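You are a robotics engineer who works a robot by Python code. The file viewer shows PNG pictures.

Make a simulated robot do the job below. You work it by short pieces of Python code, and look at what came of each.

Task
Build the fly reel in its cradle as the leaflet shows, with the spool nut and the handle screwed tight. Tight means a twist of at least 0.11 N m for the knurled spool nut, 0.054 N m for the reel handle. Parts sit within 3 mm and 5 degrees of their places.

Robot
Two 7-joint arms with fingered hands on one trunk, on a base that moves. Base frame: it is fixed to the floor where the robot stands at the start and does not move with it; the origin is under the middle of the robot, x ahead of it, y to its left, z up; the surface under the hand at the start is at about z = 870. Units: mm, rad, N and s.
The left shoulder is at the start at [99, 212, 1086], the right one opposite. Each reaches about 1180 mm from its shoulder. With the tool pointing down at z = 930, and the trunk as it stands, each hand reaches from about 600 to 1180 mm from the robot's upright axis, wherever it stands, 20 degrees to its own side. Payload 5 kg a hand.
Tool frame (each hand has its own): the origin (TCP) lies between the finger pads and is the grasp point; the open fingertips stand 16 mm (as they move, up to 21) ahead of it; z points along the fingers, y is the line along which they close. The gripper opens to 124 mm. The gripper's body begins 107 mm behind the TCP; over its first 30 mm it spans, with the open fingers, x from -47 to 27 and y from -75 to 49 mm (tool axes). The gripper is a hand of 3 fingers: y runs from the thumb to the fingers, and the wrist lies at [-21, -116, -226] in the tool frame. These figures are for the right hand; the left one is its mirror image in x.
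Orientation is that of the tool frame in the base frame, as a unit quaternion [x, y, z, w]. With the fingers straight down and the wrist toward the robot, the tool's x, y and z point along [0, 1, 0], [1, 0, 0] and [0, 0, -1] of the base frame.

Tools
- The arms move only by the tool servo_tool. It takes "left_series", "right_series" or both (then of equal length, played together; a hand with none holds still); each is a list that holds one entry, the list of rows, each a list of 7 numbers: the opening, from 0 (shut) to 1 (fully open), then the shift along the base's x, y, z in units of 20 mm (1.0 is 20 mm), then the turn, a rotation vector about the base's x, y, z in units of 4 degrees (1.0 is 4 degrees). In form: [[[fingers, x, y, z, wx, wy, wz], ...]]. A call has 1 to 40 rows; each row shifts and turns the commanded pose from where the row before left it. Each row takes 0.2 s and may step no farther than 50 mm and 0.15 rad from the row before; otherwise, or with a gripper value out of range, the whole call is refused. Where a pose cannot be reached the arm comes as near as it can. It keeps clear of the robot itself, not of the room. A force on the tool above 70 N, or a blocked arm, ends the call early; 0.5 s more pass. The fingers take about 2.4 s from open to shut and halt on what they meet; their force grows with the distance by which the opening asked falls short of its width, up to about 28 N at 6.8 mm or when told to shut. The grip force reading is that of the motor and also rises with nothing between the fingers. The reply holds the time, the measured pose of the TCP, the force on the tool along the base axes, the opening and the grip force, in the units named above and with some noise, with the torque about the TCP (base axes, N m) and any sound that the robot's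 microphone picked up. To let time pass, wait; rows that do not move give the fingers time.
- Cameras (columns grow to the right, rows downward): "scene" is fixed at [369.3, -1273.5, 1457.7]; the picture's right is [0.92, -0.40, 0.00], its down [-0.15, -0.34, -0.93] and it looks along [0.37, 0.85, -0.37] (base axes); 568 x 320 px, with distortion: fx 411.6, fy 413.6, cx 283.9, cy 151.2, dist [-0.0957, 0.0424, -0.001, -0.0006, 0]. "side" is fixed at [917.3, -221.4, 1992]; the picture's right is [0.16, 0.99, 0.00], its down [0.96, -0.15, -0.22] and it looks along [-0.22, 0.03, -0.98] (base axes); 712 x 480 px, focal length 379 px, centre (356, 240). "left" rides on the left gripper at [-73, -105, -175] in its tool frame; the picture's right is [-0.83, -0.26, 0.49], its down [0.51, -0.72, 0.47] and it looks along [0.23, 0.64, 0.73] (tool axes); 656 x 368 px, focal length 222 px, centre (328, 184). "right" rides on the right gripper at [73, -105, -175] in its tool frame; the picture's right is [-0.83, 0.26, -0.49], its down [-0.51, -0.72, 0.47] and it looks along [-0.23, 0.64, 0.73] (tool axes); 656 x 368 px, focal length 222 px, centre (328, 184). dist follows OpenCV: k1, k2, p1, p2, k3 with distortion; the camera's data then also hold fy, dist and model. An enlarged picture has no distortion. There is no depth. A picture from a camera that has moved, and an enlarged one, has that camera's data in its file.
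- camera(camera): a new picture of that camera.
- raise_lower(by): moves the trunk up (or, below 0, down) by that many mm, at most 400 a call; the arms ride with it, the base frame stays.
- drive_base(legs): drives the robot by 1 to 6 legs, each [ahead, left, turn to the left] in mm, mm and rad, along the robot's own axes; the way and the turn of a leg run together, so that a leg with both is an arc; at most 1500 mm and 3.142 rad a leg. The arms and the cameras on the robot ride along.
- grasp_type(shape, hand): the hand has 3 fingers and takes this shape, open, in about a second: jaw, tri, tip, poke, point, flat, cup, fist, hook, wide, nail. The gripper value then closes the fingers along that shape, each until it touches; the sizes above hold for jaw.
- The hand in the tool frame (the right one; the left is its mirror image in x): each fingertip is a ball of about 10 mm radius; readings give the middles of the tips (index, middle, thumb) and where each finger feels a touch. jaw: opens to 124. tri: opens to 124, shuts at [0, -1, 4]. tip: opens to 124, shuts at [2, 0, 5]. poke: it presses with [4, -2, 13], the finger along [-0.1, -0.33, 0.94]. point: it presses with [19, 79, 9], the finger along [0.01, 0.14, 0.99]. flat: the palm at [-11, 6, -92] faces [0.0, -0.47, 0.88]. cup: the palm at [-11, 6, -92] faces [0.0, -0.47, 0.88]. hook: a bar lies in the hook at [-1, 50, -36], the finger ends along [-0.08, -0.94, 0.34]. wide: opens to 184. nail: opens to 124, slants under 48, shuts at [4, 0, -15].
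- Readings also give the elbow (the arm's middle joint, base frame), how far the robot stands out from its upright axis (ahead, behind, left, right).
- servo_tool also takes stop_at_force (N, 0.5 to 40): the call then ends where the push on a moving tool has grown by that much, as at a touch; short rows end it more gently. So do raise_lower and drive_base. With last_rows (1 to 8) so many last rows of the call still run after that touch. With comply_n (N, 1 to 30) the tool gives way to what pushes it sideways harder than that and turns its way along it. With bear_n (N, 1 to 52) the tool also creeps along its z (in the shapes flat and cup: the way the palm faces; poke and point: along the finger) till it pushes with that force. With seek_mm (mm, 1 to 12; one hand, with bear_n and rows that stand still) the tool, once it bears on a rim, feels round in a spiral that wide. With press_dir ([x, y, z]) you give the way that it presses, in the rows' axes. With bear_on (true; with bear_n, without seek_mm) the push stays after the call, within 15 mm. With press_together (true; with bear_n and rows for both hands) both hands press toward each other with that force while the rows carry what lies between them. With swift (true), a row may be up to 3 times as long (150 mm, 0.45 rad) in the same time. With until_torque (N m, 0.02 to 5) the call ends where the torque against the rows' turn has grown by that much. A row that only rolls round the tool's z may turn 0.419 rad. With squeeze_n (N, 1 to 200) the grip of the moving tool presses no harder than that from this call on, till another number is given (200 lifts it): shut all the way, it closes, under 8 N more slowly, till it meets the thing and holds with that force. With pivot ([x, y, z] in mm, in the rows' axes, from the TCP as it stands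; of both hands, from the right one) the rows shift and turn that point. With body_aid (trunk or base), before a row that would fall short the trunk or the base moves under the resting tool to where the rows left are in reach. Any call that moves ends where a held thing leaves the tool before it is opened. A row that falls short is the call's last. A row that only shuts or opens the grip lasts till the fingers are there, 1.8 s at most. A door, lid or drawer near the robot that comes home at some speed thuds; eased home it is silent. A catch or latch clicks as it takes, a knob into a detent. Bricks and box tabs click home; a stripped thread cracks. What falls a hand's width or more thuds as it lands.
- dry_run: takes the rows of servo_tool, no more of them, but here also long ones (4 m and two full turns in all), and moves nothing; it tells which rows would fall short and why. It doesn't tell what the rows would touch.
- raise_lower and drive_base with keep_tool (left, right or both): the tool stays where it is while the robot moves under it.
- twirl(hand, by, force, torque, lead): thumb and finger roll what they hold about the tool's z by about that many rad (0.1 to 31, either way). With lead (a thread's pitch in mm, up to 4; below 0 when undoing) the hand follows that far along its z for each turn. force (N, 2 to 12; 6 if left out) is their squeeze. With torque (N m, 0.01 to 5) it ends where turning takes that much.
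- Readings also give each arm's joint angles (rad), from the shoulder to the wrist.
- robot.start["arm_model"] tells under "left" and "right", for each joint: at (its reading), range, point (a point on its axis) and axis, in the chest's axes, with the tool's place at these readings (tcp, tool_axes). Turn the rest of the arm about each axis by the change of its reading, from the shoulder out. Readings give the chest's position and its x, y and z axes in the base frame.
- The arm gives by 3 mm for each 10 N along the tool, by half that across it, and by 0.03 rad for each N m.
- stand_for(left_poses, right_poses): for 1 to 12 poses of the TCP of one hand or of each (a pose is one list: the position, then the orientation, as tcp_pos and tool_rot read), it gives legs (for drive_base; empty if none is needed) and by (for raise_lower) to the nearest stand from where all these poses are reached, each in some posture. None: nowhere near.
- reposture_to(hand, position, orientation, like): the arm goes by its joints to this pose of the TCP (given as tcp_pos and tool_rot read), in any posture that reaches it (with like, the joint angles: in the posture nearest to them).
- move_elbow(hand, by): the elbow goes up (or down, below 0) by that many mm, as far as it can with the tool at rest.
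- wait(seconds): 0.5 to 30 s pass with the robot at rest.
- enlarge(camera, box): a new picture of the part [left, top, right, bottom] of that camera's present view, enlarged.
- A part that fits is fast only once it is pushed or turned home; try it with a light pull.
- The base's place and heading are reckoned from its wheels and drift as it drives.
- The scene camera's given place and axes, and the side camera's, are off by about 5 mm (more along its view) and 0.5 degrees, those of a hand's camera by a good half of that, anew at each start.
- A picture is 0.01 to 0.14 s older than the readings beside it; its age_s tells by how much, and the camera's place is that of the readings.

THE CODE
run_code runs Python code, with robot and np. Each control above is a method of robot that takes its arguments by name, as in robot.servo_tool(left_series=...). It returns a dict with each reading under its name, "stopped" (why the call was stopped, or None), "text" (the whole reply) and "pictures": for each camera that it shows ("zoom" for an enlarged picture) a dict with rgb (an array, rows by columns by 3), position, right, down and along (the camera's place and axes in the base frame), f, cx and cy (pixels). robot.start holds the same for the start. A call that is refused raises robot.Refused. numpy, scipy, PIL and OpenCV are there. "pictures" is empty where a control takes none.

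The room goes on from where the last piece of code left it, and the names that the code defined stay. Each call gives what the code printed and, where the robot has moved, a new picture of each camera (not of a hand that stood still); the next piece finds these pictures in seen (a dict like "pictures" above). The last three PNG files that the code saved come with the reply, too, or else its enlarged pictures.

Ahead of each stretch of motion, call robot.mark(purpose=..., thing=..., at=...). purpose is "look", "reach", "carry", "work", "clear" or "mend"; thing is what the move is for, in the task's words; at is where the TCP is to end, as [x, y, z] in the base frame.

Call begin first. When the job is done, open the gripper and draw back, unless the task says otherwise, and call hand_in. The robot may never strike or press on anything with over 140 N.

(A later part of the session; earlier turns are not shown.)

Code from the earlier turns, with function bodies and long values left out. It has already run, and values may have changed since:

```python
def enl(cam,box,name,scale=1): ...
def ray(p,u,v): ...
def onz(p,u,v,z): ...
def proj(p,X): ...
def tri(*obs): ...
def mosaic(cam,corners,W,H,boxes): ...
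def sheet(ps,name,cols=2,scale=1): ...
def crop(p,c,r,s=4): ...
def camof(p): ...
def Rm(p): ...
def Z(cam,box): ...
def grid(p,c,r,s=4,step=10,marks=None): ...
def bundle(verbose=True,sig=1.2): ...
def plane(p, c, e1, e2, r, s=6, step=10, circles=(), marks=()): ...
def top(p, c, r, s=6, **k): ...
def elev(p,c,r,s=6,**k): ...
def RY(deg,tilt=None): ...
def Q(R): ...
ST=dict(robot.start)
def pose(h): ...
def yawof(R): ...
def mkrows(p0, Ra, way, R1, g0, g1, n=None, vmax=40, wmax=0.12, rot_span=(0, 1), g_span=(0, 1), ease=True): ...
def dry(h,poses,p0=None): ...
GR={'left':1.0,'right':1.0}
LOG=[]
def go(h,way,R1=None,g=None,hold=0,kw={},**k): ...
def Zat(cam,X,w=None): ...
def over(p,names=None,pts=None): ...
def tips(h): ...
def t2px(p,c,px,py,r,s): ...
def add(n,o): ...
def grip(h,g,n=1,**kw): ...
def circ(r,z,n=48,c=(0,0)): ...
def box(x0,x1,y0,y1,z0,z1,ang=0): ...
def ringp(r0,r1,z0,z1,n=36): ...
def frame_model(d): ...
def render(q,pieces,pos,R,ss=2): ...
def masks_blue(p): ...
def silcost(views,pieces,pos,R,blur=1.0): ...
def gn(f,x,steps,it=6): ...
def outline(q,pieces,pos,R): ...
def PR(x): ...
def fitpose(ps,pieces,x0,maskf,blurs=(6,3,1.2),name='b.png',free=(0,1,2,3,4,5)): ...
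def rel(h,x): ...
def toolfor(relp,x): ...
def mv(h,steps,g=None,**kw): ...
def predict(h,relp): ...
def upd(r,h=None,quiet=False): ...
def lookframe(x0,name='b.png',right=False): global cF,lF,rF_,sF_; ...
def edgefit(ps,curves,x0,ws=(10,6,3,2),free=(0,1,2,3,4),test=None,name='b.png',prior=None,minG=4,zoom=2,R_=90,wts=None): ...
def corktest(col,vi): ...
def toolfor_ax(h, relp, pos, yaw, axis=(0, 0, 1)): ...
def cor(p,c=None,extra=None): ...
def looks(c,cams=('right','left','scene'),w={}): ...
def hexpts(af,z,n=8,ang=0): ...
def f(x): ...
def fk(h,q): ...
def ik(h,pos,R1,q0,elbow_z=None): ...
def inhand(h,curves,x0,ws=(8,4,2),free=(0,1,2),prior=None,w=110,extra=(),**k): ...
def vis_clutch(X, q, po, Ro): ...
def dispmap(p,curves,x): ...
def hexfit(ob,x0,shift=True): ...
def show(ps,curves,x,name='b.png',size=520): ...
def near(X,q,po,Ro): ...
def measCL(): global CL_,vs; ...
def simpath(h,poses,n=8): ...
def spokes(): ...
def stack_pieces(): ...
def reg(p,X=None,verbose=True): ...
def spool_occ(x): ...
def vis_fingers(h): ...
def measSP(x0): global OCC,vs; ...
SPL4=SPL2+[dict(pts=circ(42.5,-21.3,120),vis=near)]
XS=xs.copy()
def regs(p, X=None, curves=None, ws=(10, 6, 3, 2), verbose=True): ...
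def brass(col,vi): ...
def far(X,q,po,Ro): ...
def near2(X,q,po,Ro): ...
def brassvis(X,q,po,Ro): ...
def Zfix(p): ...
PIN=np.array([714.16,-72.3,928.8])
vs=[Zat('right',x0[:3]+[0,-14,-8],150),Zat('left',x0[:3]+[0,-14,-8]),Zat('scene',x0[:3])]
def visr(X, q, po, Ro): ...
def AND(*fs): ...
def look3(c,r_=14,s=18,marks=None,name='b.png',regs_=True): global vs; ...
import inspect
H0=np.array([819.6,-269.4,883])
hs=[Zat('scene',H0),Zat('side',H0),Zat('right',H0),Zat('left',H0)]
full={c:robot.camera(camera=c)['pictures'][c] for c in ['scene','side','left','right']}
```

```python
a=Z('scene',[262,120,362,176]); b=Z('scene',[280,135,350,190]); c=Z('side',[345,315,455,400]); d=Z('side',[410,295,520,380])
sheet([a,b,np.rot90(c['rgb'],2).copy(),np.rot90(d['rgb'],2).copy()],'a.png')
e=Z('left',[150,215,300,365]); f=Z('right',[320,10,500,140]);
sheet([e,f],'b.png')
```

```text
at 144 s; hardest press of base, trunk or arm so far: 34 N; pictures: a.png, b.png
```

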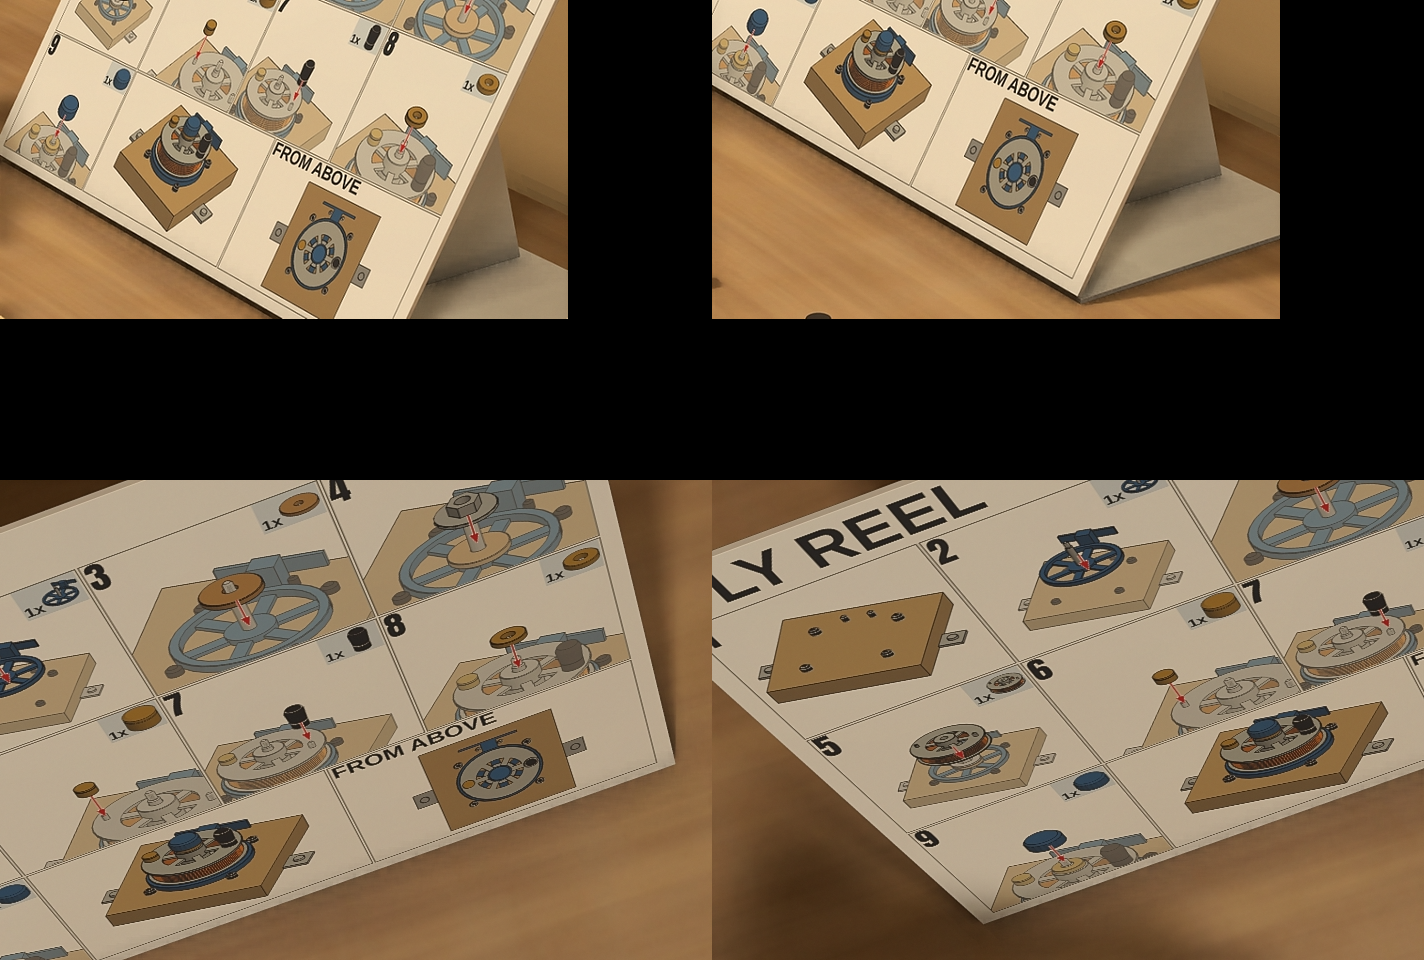

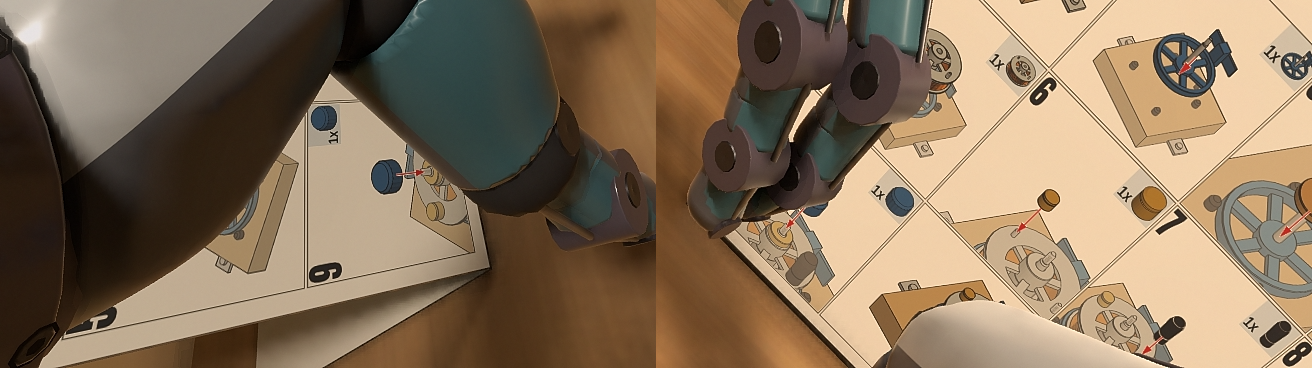

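```python
for yw in (15,28):
    print('yaw',yw)
    simpath('right',[([718.4,-73,965],RY(28)),([819,-270,935],RY(yw)),([819,-270,892],RY(yw)),([723,-140,960],RY(yw))])
```

```text
yaw 15
[718. -73. 965.] q [-0.23  2.42  0.93  2.04  1.48 -0.75  0.89] elbow [ 399. -505. 1319.] err 0.0
[ 819 -270  935] q [-0.28  2.24  0.83  1.8   1.53 -0.75  0.65] elbow [ 362. -572. 1263.] err 0.0
[ 819 -270  892] q [-0.33  2.24  0.8   1.81  1.46 -0.69  0.71] elbow [ 372. -571. 1249.] err 0.0
[ 723 -140  960] q [-0.19  2.34  0.87  2.08  1.38 -0.85  1.08] elbow [ 371. -538. 1310.] err 0.0
yaw 28
[718. -73. 965.] q [-0.23  2.42  0.93  2.04  1.48 -0.75  0.89] elbow [ 399. -505. 1319.] err 0.0
[ 819 -270  935] q [-0.34  2.2   0.91  1.75  1.73 -0.73  0.25] elbow [ 362. -582. 1240.] err 0.0
[ 819 -270  892] q [-0.39  2.2   0.88  1.76  1.67 -0.67  0.28] elbow [ 370. -582. 1227.] err 0.0
[ 723 -140  960] q [-0.23  2.29  0.91  2.05  1.51 -0.76  0.73] elbow [ 367. -553. 1291.] err 0.0
at 144 s; hardest press of base, trunk or arm so far: 34 N; pictures: none, as the robot has not moved
```

```python
robot.mark(purpose='clear',thing='counterweight',at=[718,-73,965])
r=grip('right',0.2,1,squeeze_n=6)
robot.mark(purpose='reach',thing='reel handle',at=[819,-271,935])
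r=go('right',[[718.4,-73,985],[718.4,-73,1010],[800,-240,1000],[818.5,-271.2,940]],RY(20),g=0.3,rot_span=(0.2,0.9),g_span=(0.3,0.8))
r=upd(robot.grasp_type(shape='tip',hand='right'),'right');GR['right']=1.0
```

```text
right t 145.5 pos [718.5 -73.  923.6] yaw 28.0 z-axis [0.0, 0.0, -1.0] F [-0.8, 0.1, -0.8] M [-0.02, 0.0, -0.05] gap 24.9 gf 0.0
   tips [[4.6, 22.7, -14.2], [-13.2, -4.9, -58.3], [2.7, -23.4, -16.0]] q [-0.283, 2.429, 0.899, 2.061, 1.365, -0.717, 0.965]
   stopped: None | ['left_mean force: [-0.02, 0.24, 0.08]', 'right_mean force: [0.33, 0.05, 0.08]', "right joints allow a turn about the tool's z of: [1.047, -1.92]", 'hardest press of base, trunk or arm so far: 34 N']
   elbows [477.0, 508.1, 1066.8] [412.3, -500.7, 1303.9]
right t 147.9 pos [ 819.9 -271.1  938.6] yaw 20.2 z-axis [-0.003, 0.002, -1.0] F [-0.2, -0.3, -0.5] M [0.0, 0.02, -0.01] gap 37.7 gf 0.0
   tips [[3.3, 28.0, -15.5], [-13.1, -3.9, -57.0], [3.5, -29.0, -16.9]] q [-0.335, 2.199, 0.916, 1.778, 1.597, -0.77, 0.48]
   stopped: None | ["right joints allow a turn about the tool's z of: [2.094, -2.269]", 'hardest press of base, trunk or arm so far: 34 N']
   elbows [478.4, 505.6, 1067.5] [362.0, -581.5, 1242.8]
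right t 148.8 pos [ 819.6 -270.8  938.9] yaw 20.2 z-axis [-0.002, 0.001, -1.0] F [-0.3, -0.2, -0.2] M [0.0, -0.03, 0.01] gap 114.4 gf 0.0
   tips [[0.0, 67.7, 3.6], [-13.1, -3.9, -57.0], [0.7, -71.4, 3.0]] q [-0.333, 2.199, 0.916, 1.778, 1.593, -0.77, 0.483]
   stopped: None | ['hardest press of base, trunk or arm so far: 34 N']
   elbows [478.4, 505.6, 1067.5] [362.0, -581.5, 1242.8]
at 149 s; hardest press of base, trunk or arm so far: 34 N; pictures: scene, right, side
```

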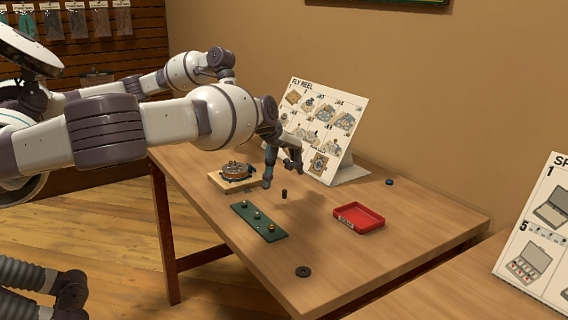

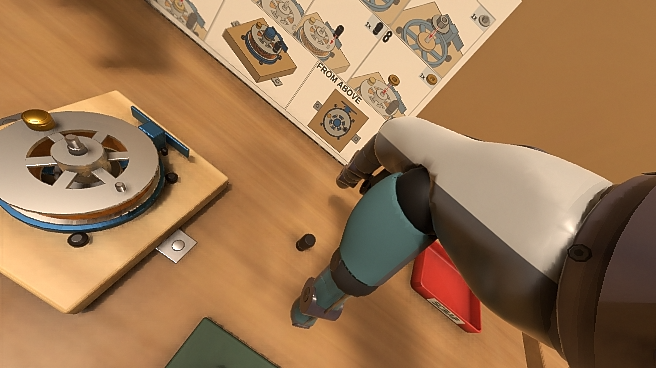

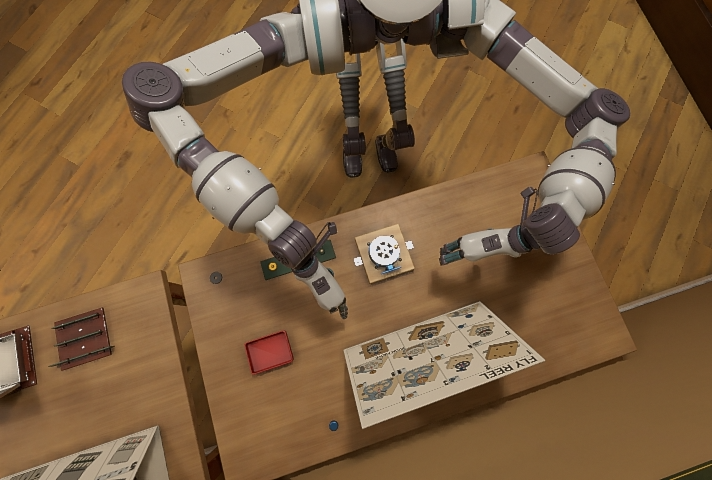

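```python
H0=np.array([819.6,-269.4,883])
hr=Zat('right',H0);hsn=Zat('scene',H0)
sheet([elev(hr,H0,20,14,step=2),elev(hsn,H0,20,14,step=2),top(hr,[819.6,-269.4,870.5],20,14,step=2,circles=[7])],'a.png',cols=3)
for v in (hr,hsn):
    d=H0-cor(v)['position'];el=np.degrees(np.arctan2(-d[2],np.hypot(d[0],d[1])));d[2]=0;d/=np.linalg.norm(d);print(v['cam'],'right dir',np.array([d[1],-d[0]]),'elev %.1f'%el)
c=XS[:3]
sv=[Zat('left',c,130),Zat('scene',c,60),Zat('side',c,70),Zat('right',c,200)]
sheet(sv,'b.png')
x=edgefit(sv[:3],SPL4,XS,ws=(8,4,2),free=(0,1,2,3,4,5),name='c.png');print(x,XS)
```

```text
right right dir [-0.24 -0.97] elev 60.7
scene right dir [ 0.91 -0.41] elev 27.5
n [120, 55, 48, 23, 4, 4, 4, 4, 4, 4, 4, 4, 4, 4, 4, 4, 45, 119, 51, 39, 24, 4, 4, 4, 4, 4, 2, 3, 4, 4, 4, 4, 4, 50, 120, 53, 48, 24, 4, 4, 4, 4, 4, 4, 4, 4, 4, 4, 4, 4, 0] med res 0.50
[ 718.75 -105.31  921.79    0.1     0.16  -83.62] [ 718.89 -105.83  922.66    0.36   -0.42  -82.08]
at 149 s; hardest press of base, trunk or arm so far: 34 N; pictures: a.png, b.png, c.png
```

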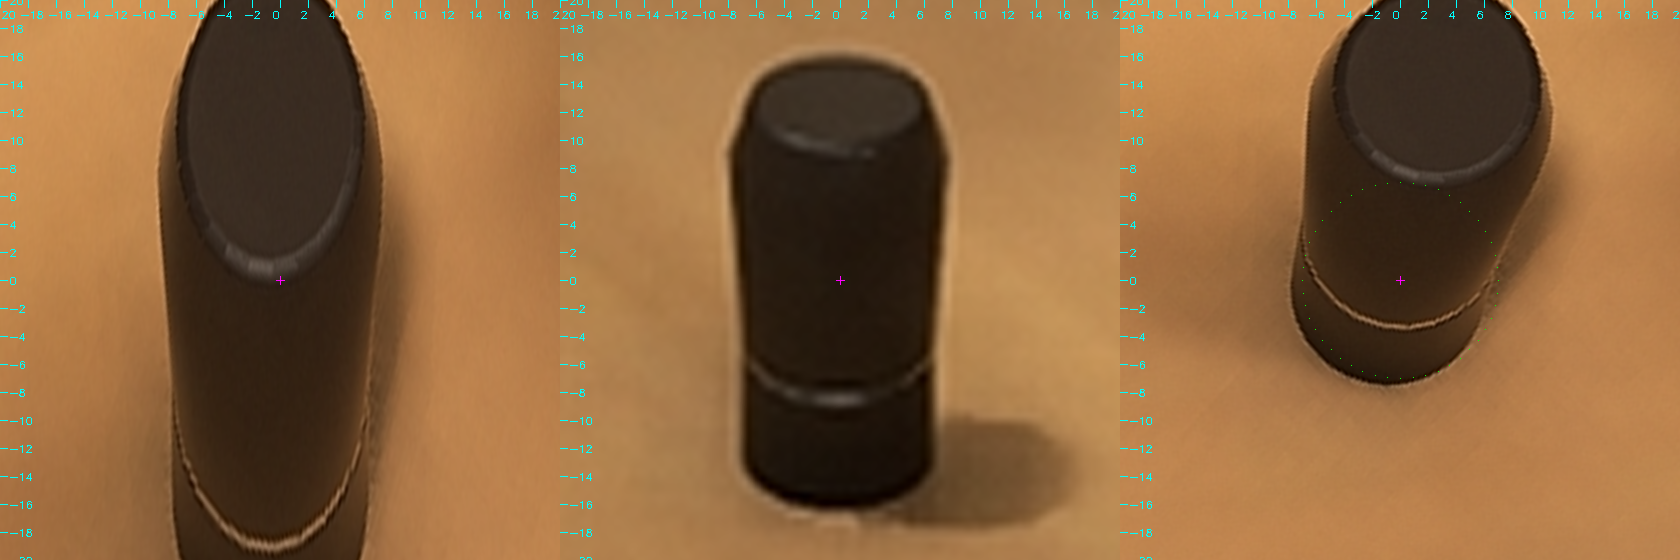

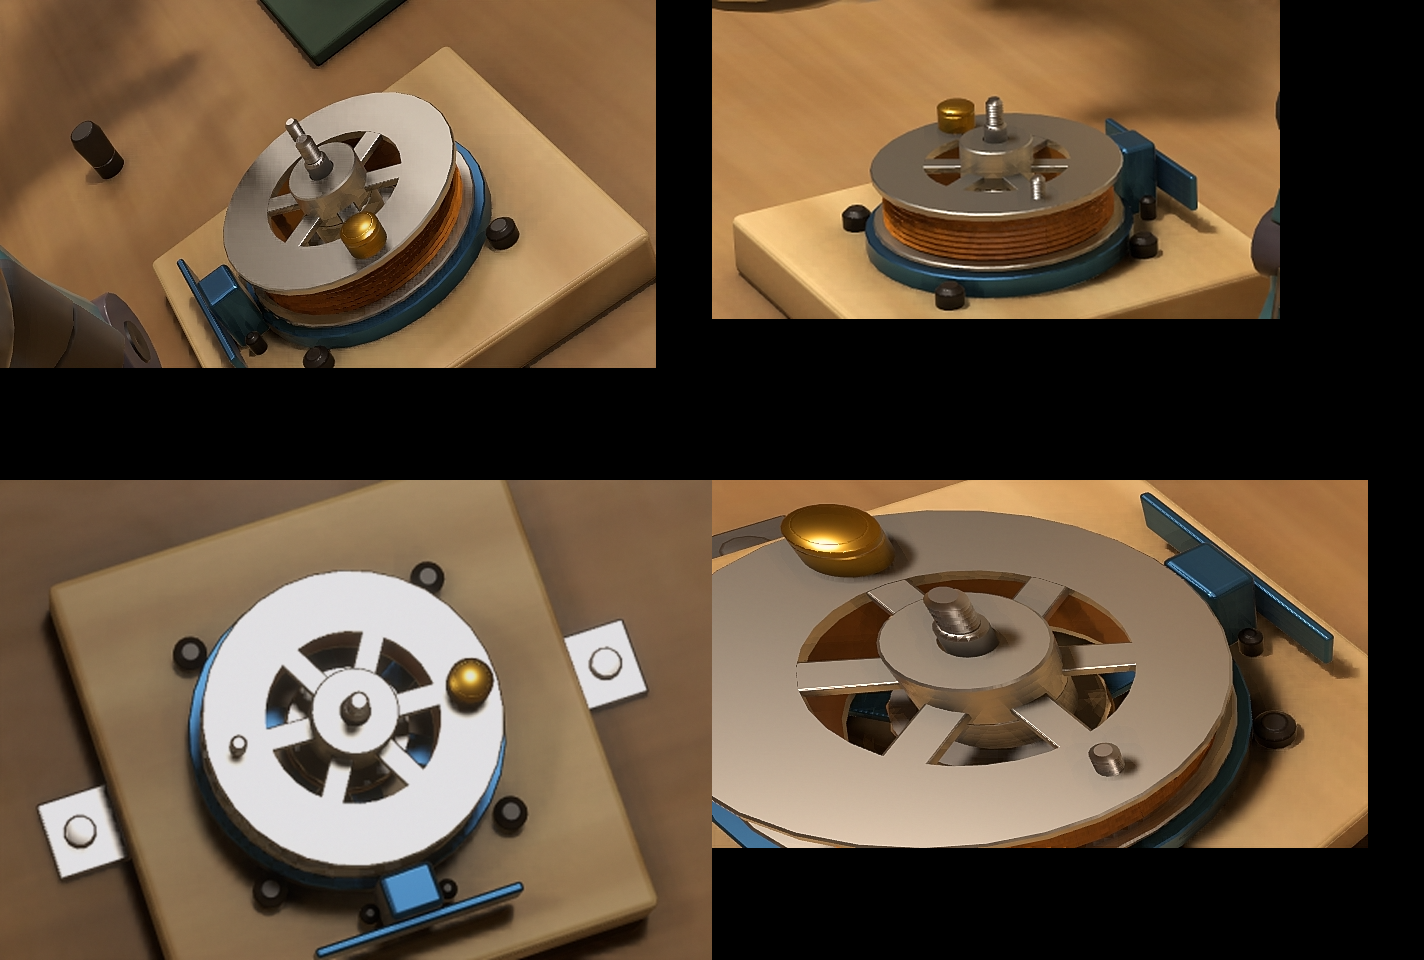

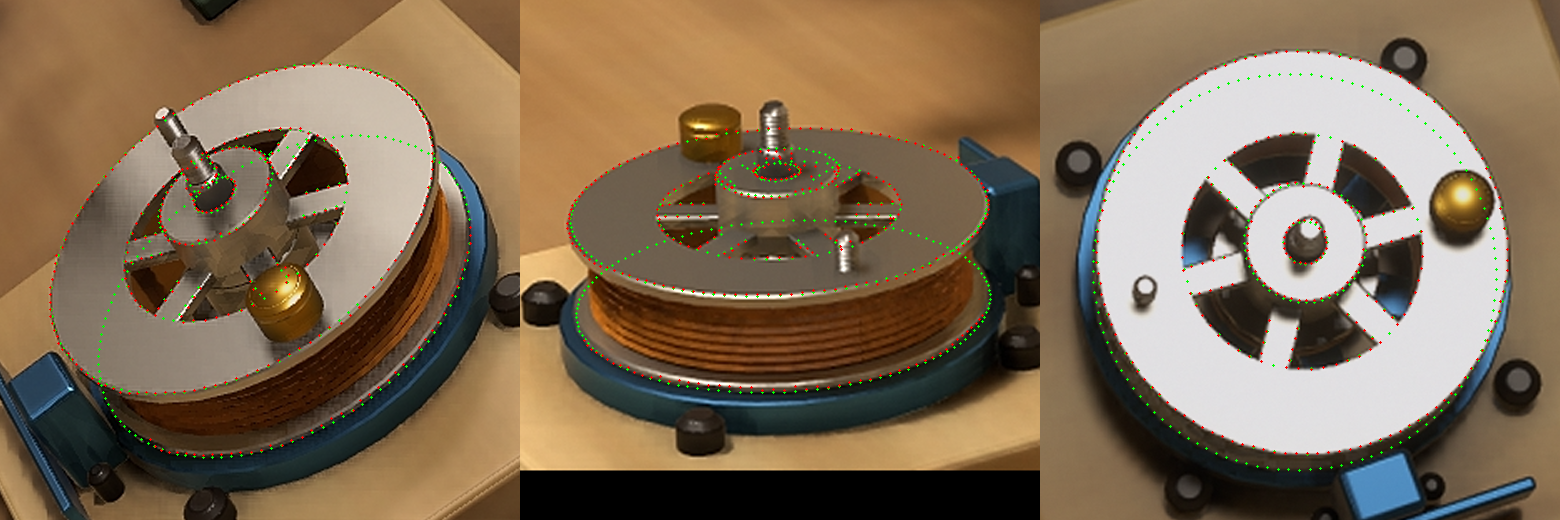

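```python
XS=np.array([718.8,-105.5,922.3,0.2,-0.1,-83.6])
for l in LOG:
    if l.get('right_shape')=='tip' and l.get('right_finger_gap',99)<45: print(l['clock'],l['right_finger_gap'],l['right_finger_force'],l['right_fingertips'])
Hc=np.array([819.3,-268.7,0]);R=RY(20)
tp=Hc-R@np.array([2.0,-0.5,0]);tp[2]=892.5;print(tp)
robot.mark(purpose='reach',thing='reel handle',at=tp.tolist())
r=go('right',[tp+[0,0,35],tp],R,g=0.27,n=10,hold=1,g_span=(0,0.85))
```

```text
[ 820.45 -270.41  892.5 ]
right t 151.7 pos [ 818.6 -271.7  891.3] yaw 19.6 z-axis [-0.003, -0.0, -1.0] F [0.7, 0.0, 0.4] M [0.05, 0.03, 0.0] gap 35.0 gf 0.8
   tips [[1.1, 25.7, 4.7], [-13.0, -4.1, -58.5], [-0.3, -27.4, 3.2]] q [-0.38, 2.206, 0.878, 1.792, 1.515, -0.703, 0.548]
   stopped: None | ["right joints allow a turn about the tool's z of: [2.269, -2.269]", 'hardest press of base, trunk or arm so far: 34 N']
   elbows [478.4, 505.6, 1067.5] [370.0, -581.0, 1231.0]
at 152 s; hardest press of base, trunk or arm so far: 34 N; pictures: scene, right, side
```

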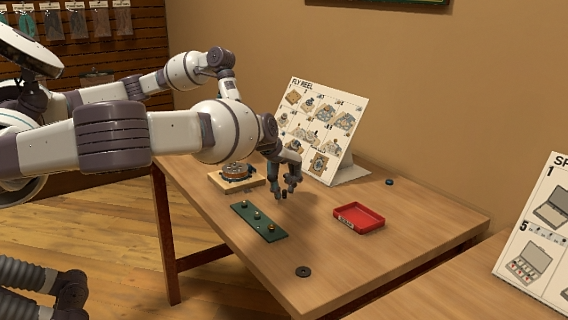

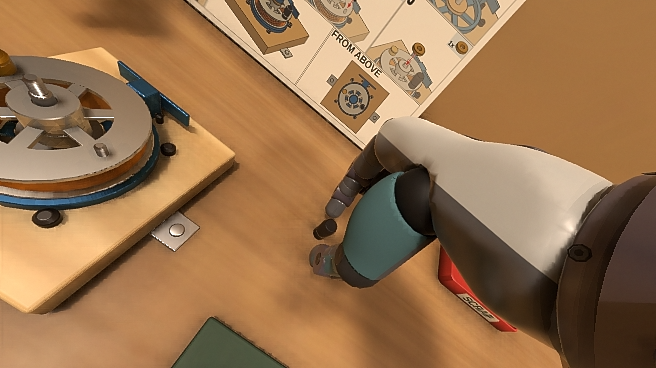

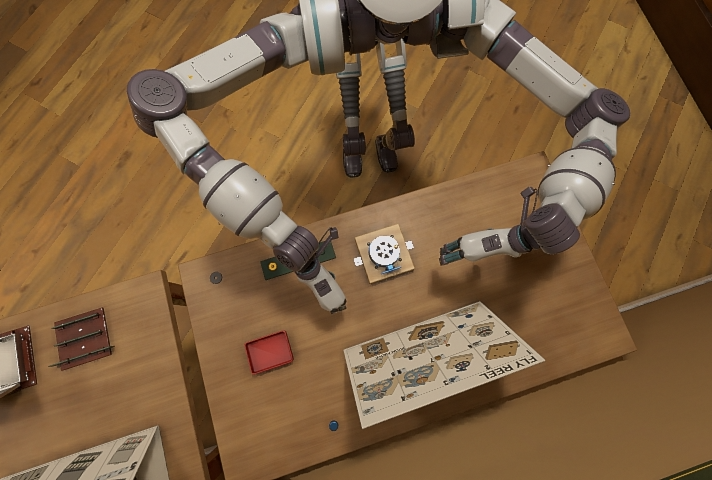

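```python
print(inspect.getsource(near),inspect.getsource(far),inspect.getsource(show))
H0=np.array([819.3,-268.7,883])
hr=Zat('right',H0);hsn=Zat('scene',H0);hl=Zat('left',H0)
sheet([elev(hr,H0,24,11,step=2,marks=tips('right')),elev(hsn,H0,36,7.3,step=4,marks=tips('right')),elev(hl,H0,36,7.3,step=4,marks=tips('right'))],'a.png',cols=3)
sheet([hr,hl],'b.png')
print([ (l['clock'],l['left_finger_gap'],l['left_fingertips']) for l in LOG if l.get('left_shape')=='tip' and l.get('left_finger_gap',99)<45][:12])
```

```text
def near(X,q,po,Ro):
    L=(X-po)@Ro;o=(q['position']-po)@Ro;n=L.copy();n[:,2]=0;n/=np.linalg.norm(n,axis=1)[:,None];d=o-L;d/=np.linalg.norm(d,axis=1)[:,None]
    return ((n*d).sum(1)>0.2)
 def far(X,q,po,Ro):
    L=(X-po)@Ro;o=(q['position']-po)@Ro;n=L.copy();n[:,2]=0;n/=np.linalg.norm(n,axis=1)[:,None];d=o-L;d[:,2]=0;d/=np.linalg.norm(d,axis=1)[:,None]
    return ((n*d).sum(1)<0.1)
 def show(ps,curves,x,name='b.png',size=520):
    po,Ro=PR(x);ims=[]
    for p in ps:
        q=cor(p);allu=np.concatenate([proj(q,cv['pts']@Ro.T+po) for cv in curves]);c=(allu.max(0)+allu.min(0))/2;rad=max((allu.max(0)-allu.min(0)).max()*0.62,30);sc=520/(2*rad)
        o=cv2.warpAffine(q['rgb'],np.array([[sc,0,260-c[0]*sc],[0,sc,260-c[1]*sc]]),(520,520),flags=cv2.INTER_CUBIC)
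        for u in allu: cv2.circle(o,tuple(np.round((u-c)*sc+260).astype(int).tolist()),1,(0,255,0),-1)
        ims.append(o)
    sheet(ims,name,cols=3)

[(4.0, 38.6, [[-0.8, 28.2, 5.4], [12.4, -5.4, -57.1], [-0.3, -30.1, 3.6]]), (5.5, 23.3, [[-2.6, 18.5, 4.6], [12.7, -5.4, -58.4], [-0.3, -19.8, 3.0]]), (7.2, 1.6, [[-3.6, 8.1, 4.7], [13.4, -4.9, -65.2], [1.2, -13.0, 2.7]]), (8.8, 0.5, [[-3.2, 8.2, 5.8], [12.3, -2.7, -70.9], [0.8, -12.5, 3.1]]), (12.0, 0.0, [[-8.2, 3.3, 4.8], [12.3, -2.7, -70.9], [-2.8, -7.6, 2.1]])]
at 152 s; hardest press of base, trunk or arm so far: 34 N; pictures: a.png, b.png
```

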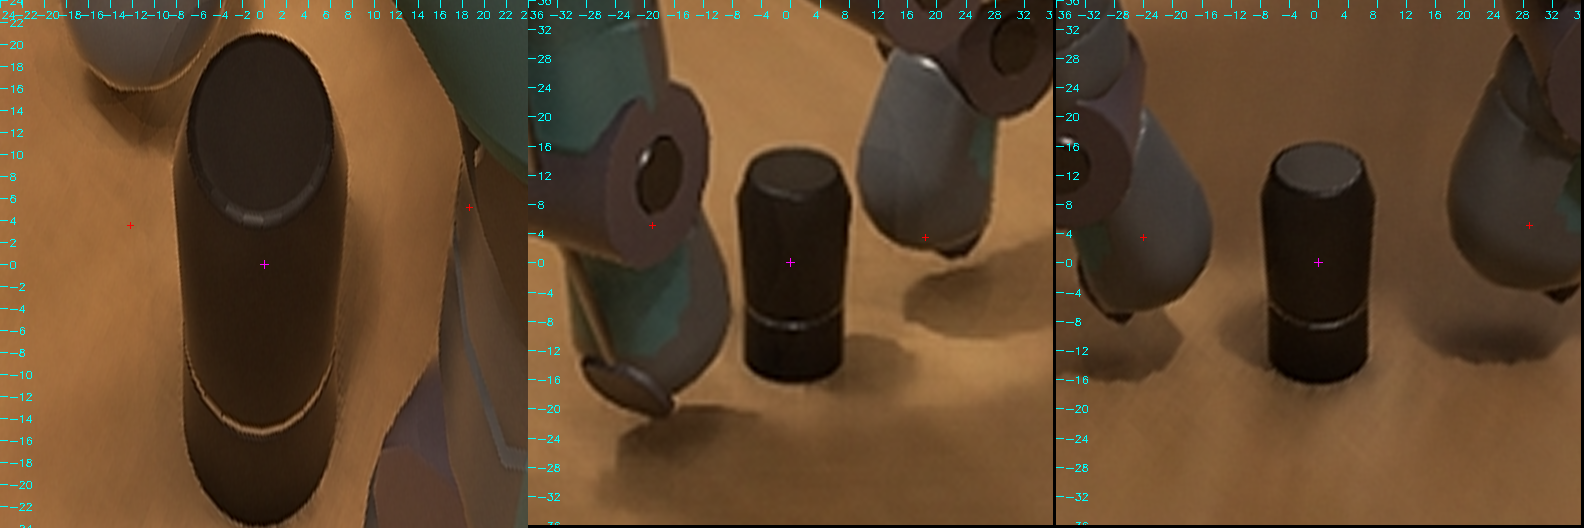

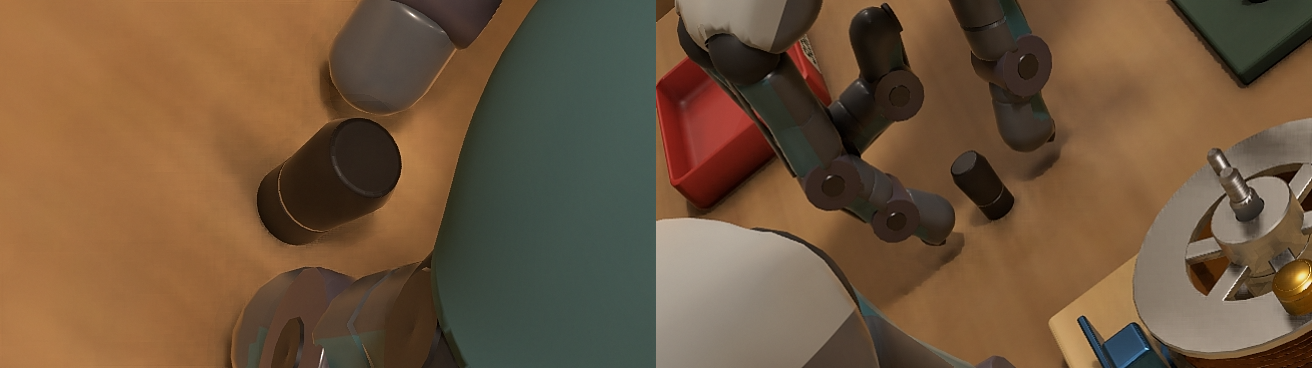

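```python
r=mv('right',[[1.0,1.1,0.3],[1.0,1.1,0.2],[0,0,0]],g=0.18)
hr=Zat('right',H0);hsn=Zat('scene',H0);hl=Zat('left',H0)
HND=[dict(pts=circ(7.0,0),vis=near),dict(pts=circ(7.05,7.2),vis=near),dict(pts=circ(6.6,24.7),vis=far)]
x=edgefit([hr],HND,[819.3,-268.7,870.5,0,0,0],ws=(8,4,2),free=(0,1),name='b.png');print(x,rel('right',x)[0])
sheet([elev(hr,H0,24,11,step=2,marks=tips('right')),elev(hsn,H0,36,7.3,step=4,marks=tips('right')),elev(hl,H0,36,7.3,step=4,marks=tips('right'))],'a.png',cols=3)
```

```text
right t 152.8 pos [ 821.8 -269.3  891.9] yaw 19.6 z-axis [-0.003, -0.0, -1.0] F [0.2, -0.1, -0.1] M [-0.02, 0.0, 0.02] gap 21.8 gf 0.1
   tips [[2.2, 19.3, 5.2], [-12.4, -4.1, -56.6], [0.8, -20.5, 3.1]] q [-0.38, 2.211, 0.878, 1.789, 1.515, -0.702, 0.552]
   stopped: None | ["right joints allow a turn about the tool's z of: [2.094, -2.269]", 'hardest press of base, trunk or arm so far: 34 N']
   elbows [478.4, 505.6, 1067.5] [370.4, -581.3, 1229.9]
n [10, 11, 27] med res 0.35
[ 819.32 -268.66  870.5     0.      0.      0.  ] [ 1.42 -2.06 21.41]
at 153 s; hardest press of base, trunk or arm so far: 34 N; pictures: scene, right, side, b.png, a.png
```

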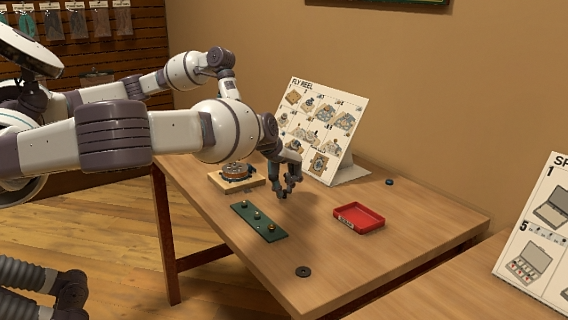

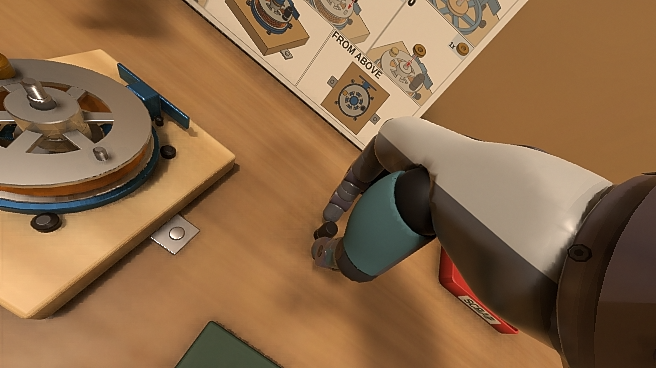

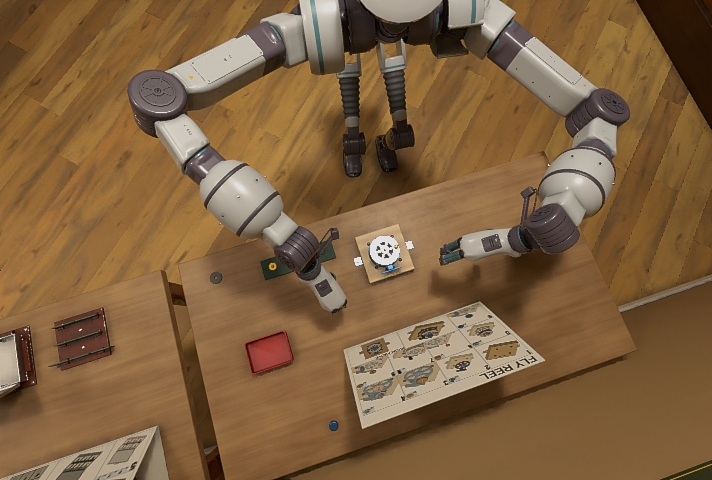

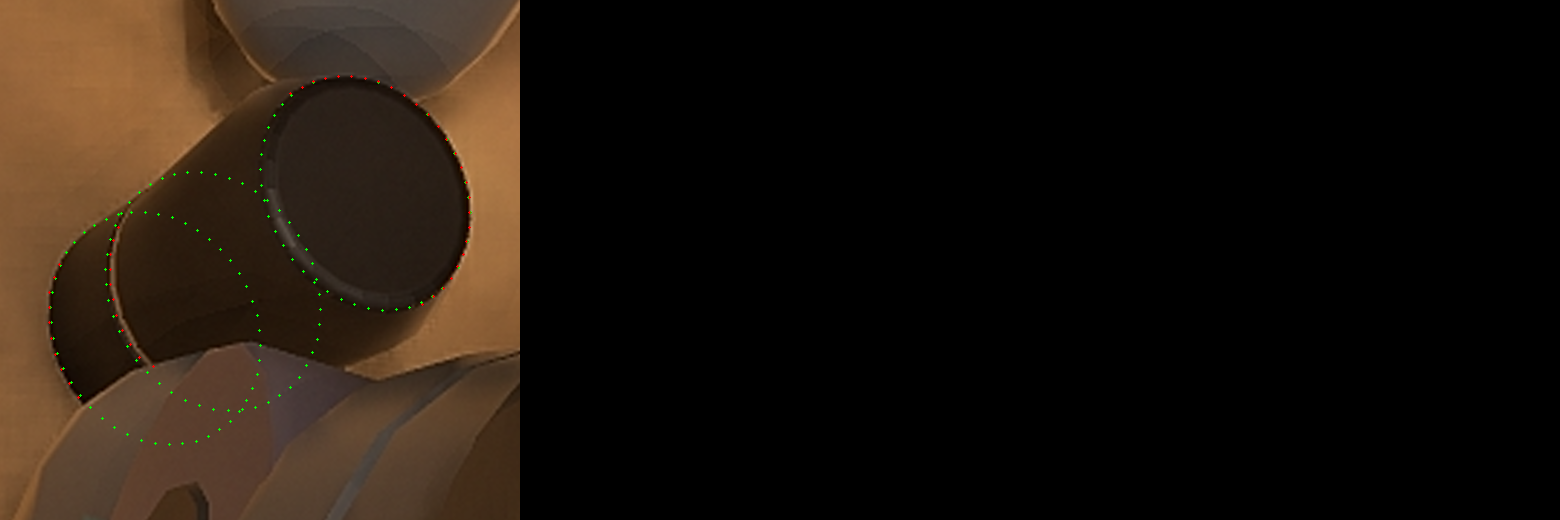

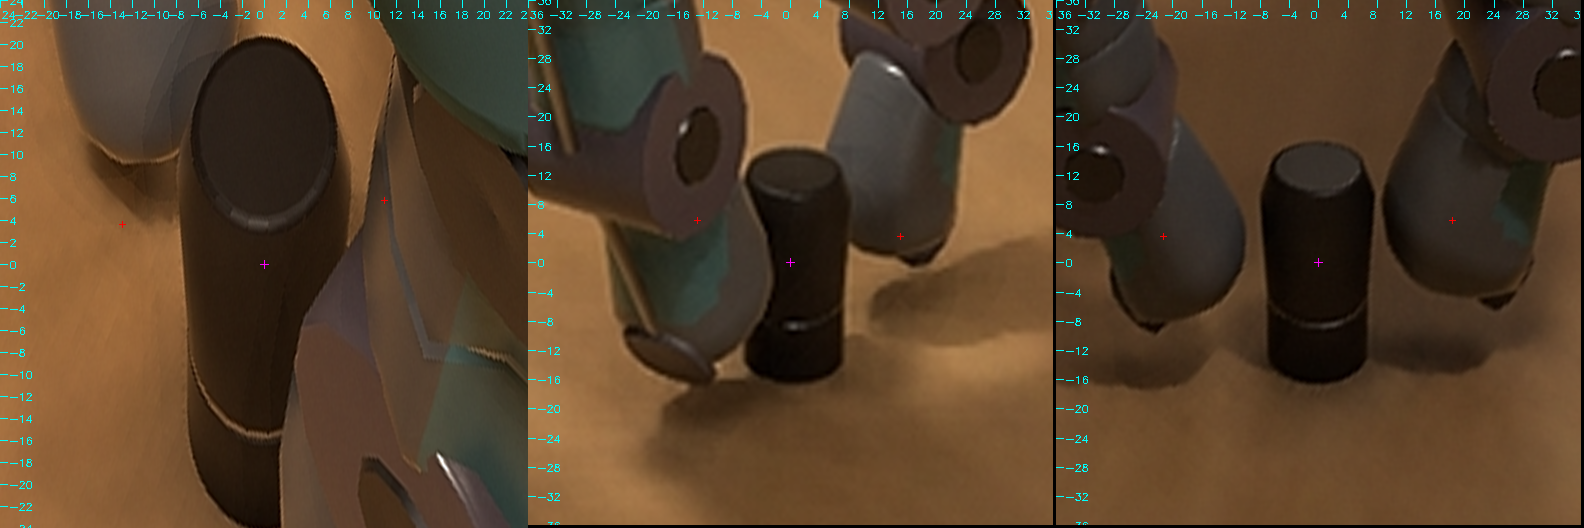

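```python
r=grip('right',0.0,1,squeeze_n=6)
print(ST.get('right_touch'))
hr=Zat('right',H0);hsn=Zat('scene',H0);hl=Zat('left',H0)
x=edgefit([hr],HND,[819.3,-268.7,870.5,0,0,0],ws=(12,8,4,2),free=(0,1),name='b.png');print(x,rel('right',x)[0])
sheet([elev(hr,H0,24,11,step=2,marks=tips('right')),elev(hsn,H0,36,7.3,step=4,marks=tips('right')),elev(hl,H0,36,7.3,step=4,marks=tips('right'))],'a.png',cols=3)
```

```text
right t 154.1 pos [ 821.8 -269.2  892.2] yaw 19.6 z-axis [-0.003, -0.0, -1.0] F [-0.3, 1.0, -0.2] M [0.02, 0.01, 0.0] gap 11.1 gf 5.7
   tips [[3.1, 14.7, 5.2], [-12.8, -4.3, -64.4], [0.0, -16.8, 2.2]] q [-0.38, 2.211, 0.878, 1.789, 1.517, -0.703, 0.55]
   stopped: None | ['left_mean force: [-0.09, -0.05, -0.14]', 'right_mean force: [-0.02, -0.2, 0.18]', 'right_touch: [[2.0, 5.7, 4.2], -, [1.1, -9.0, 2.6]]', "right joints allow a turn about the tool's z of: [2.094, -2.269]", 'hardest press of base, trunk or arm so far: 34 N']
   elbows [478.4, 505.6, 1067.5] [370.4, -581.3, 1229.9]
[[2.0, 5.7, 4.2], None, [1.1, -9.0, 2.6]]
n [10, 11, 27] med res 0.28
[ 819.08 -268.88  870.5     0.      0.      0.  ] [ 1.2  -2.39 21.71]
at 154 s; hardest press of base, trunk or arm so far: 34 N; pictures: scene, right, side, b.png, a.png
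```

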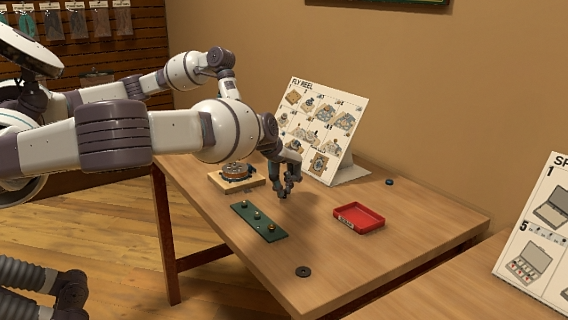

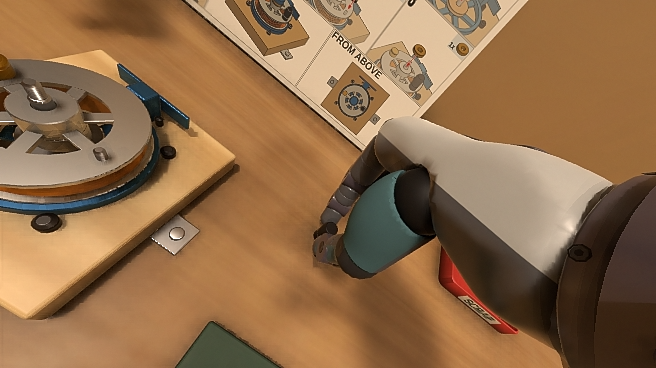

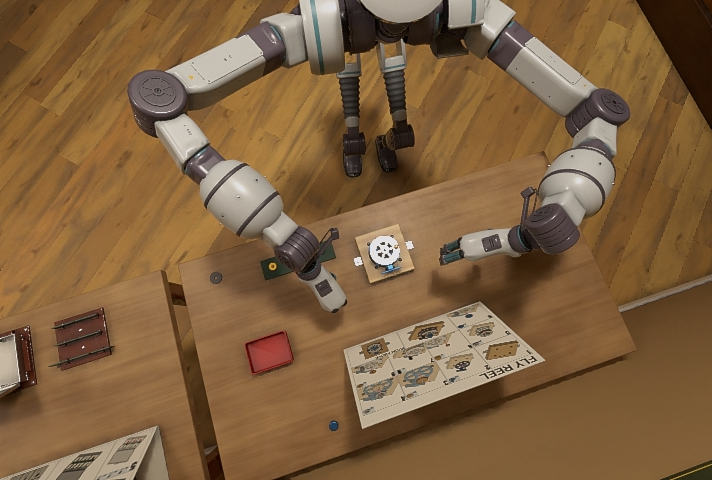

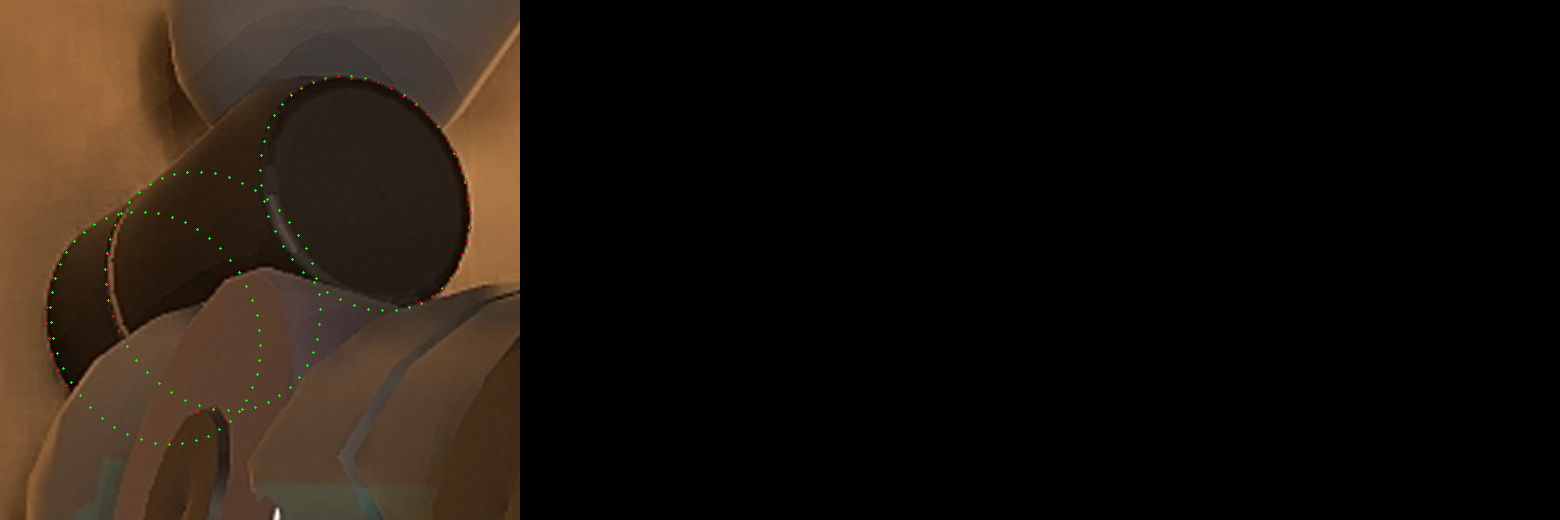

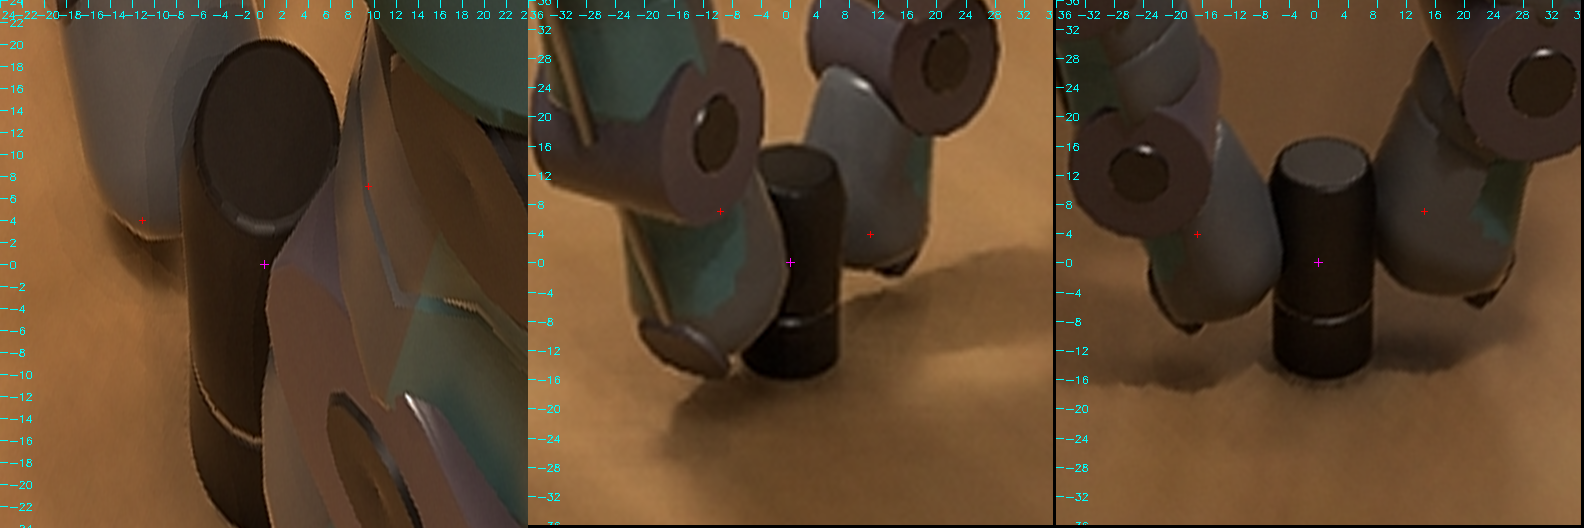

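```python
RH=rel('right',x)
STUD=np.array([722.6,-139.35,930.7])
tp,R=toolfor_ax('right',RH,STUD+[0,0,7],16);print(tp,R[:,2])
robot.mark(purpose='carry',thing='reel handle',at=(tp-[0,0,10]).tolist())
p,_=pose('right')
r=go('right',[p+[0,0,70],p+[-15,20,105],tp+[5,-10,35],tp+[0,0,18],tp],R,vmax=32,hold=1)
print(predict('right',RH))
```

```text
[ 725.29 -139.84  959.4 ] [-0. -0. -1.]
right t 156.5 pos [ 725.8 -140.5  957.4] yaw 16.3 z-axis [-0.002, 0.001, -1.0] F [-0.6, 0.4, -0.4] M [0.0, -0.05, -0.04] gap 11.0 gf 5.3
   tips [[2.1, 14.1, 4.7], [-12.6, -4.6, -70.0], [0.0, -16.8, 2.2]] q [-0.232, 2.316, 0.92, 2.073, 1.375, -0.871, 1.035]
   stopped: None | ['right_touch: [[1.9, 6.0, 5.4], -, [1.2, -8.5, 3.8]]', "right joints allow a turn about the tool's z of: [1.396, -2.443]", 'hardest press of base, trunk or arm so far: 34 N']
   elbows [473.6, 503.2, 1067.5] [375.6, -544.6, 1292.2]
[ 723.13 -139.99  935.7     0.09   -0.07   -3.37]
at 157 s; hardest press of base, trunk or arm so far: 34 N; pictures: scene, right, side
```

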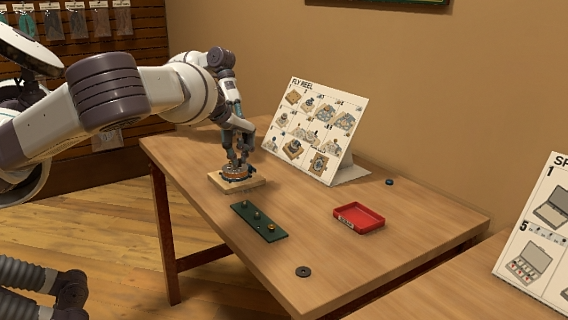

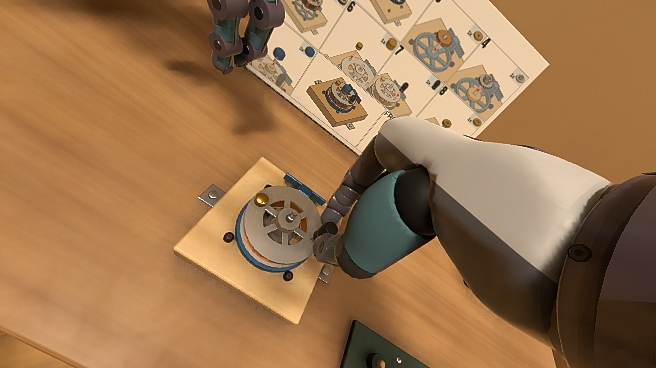

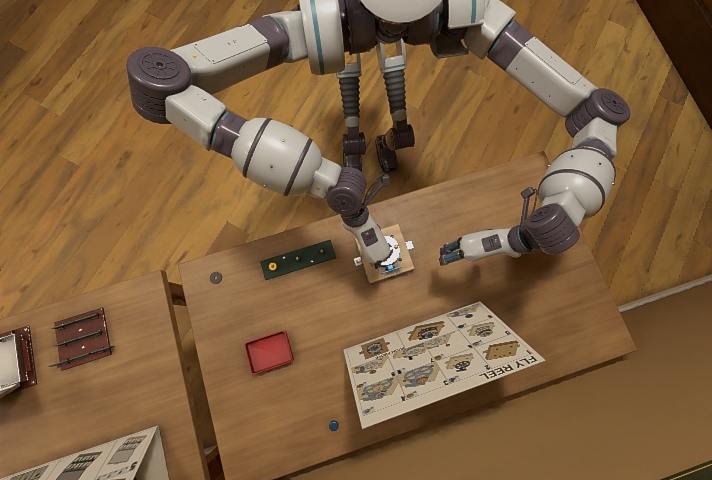

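```python
look3(STUD+[0,0,8],22,12,name='a.png',marks=[STUD])
x=edgefit([vs[0]],HND,predict('right',RH),ws=(8,4,2),free=(0,1),name='b.png');print(x)
```

```text
n [35, 38, 48, 23, 4, 4, 4, 3, 2, 2, 4, 4, 4, 4, 4, 4, 10] med res 0.52
n [81, 48, 47, 23, 4, 4, 4, 4, 4, 3, 4, 3, 4, 4, 4, 4, 10] med res 0.50
n [90, 42, 15, 0, 4, 4, 4, 4, 3, 0, 0, 0, 4, 4, 4, 4, 50] med res 0.50
right right dir [-0.32 -0.95] elev 57.0
left right dir [-0.99 -0.1 ] elev 33.7
scene right dir [ 0.95 -0.3 ] elev 23.6
n [8, 11, 27] med res 0.50
[ 725.3  -140.84  935.7     0.09   -0.07   -3.37]
at 157 s; hardest press of base, trunk or arm so far: 34 N; pictures: a.png, b.png
```

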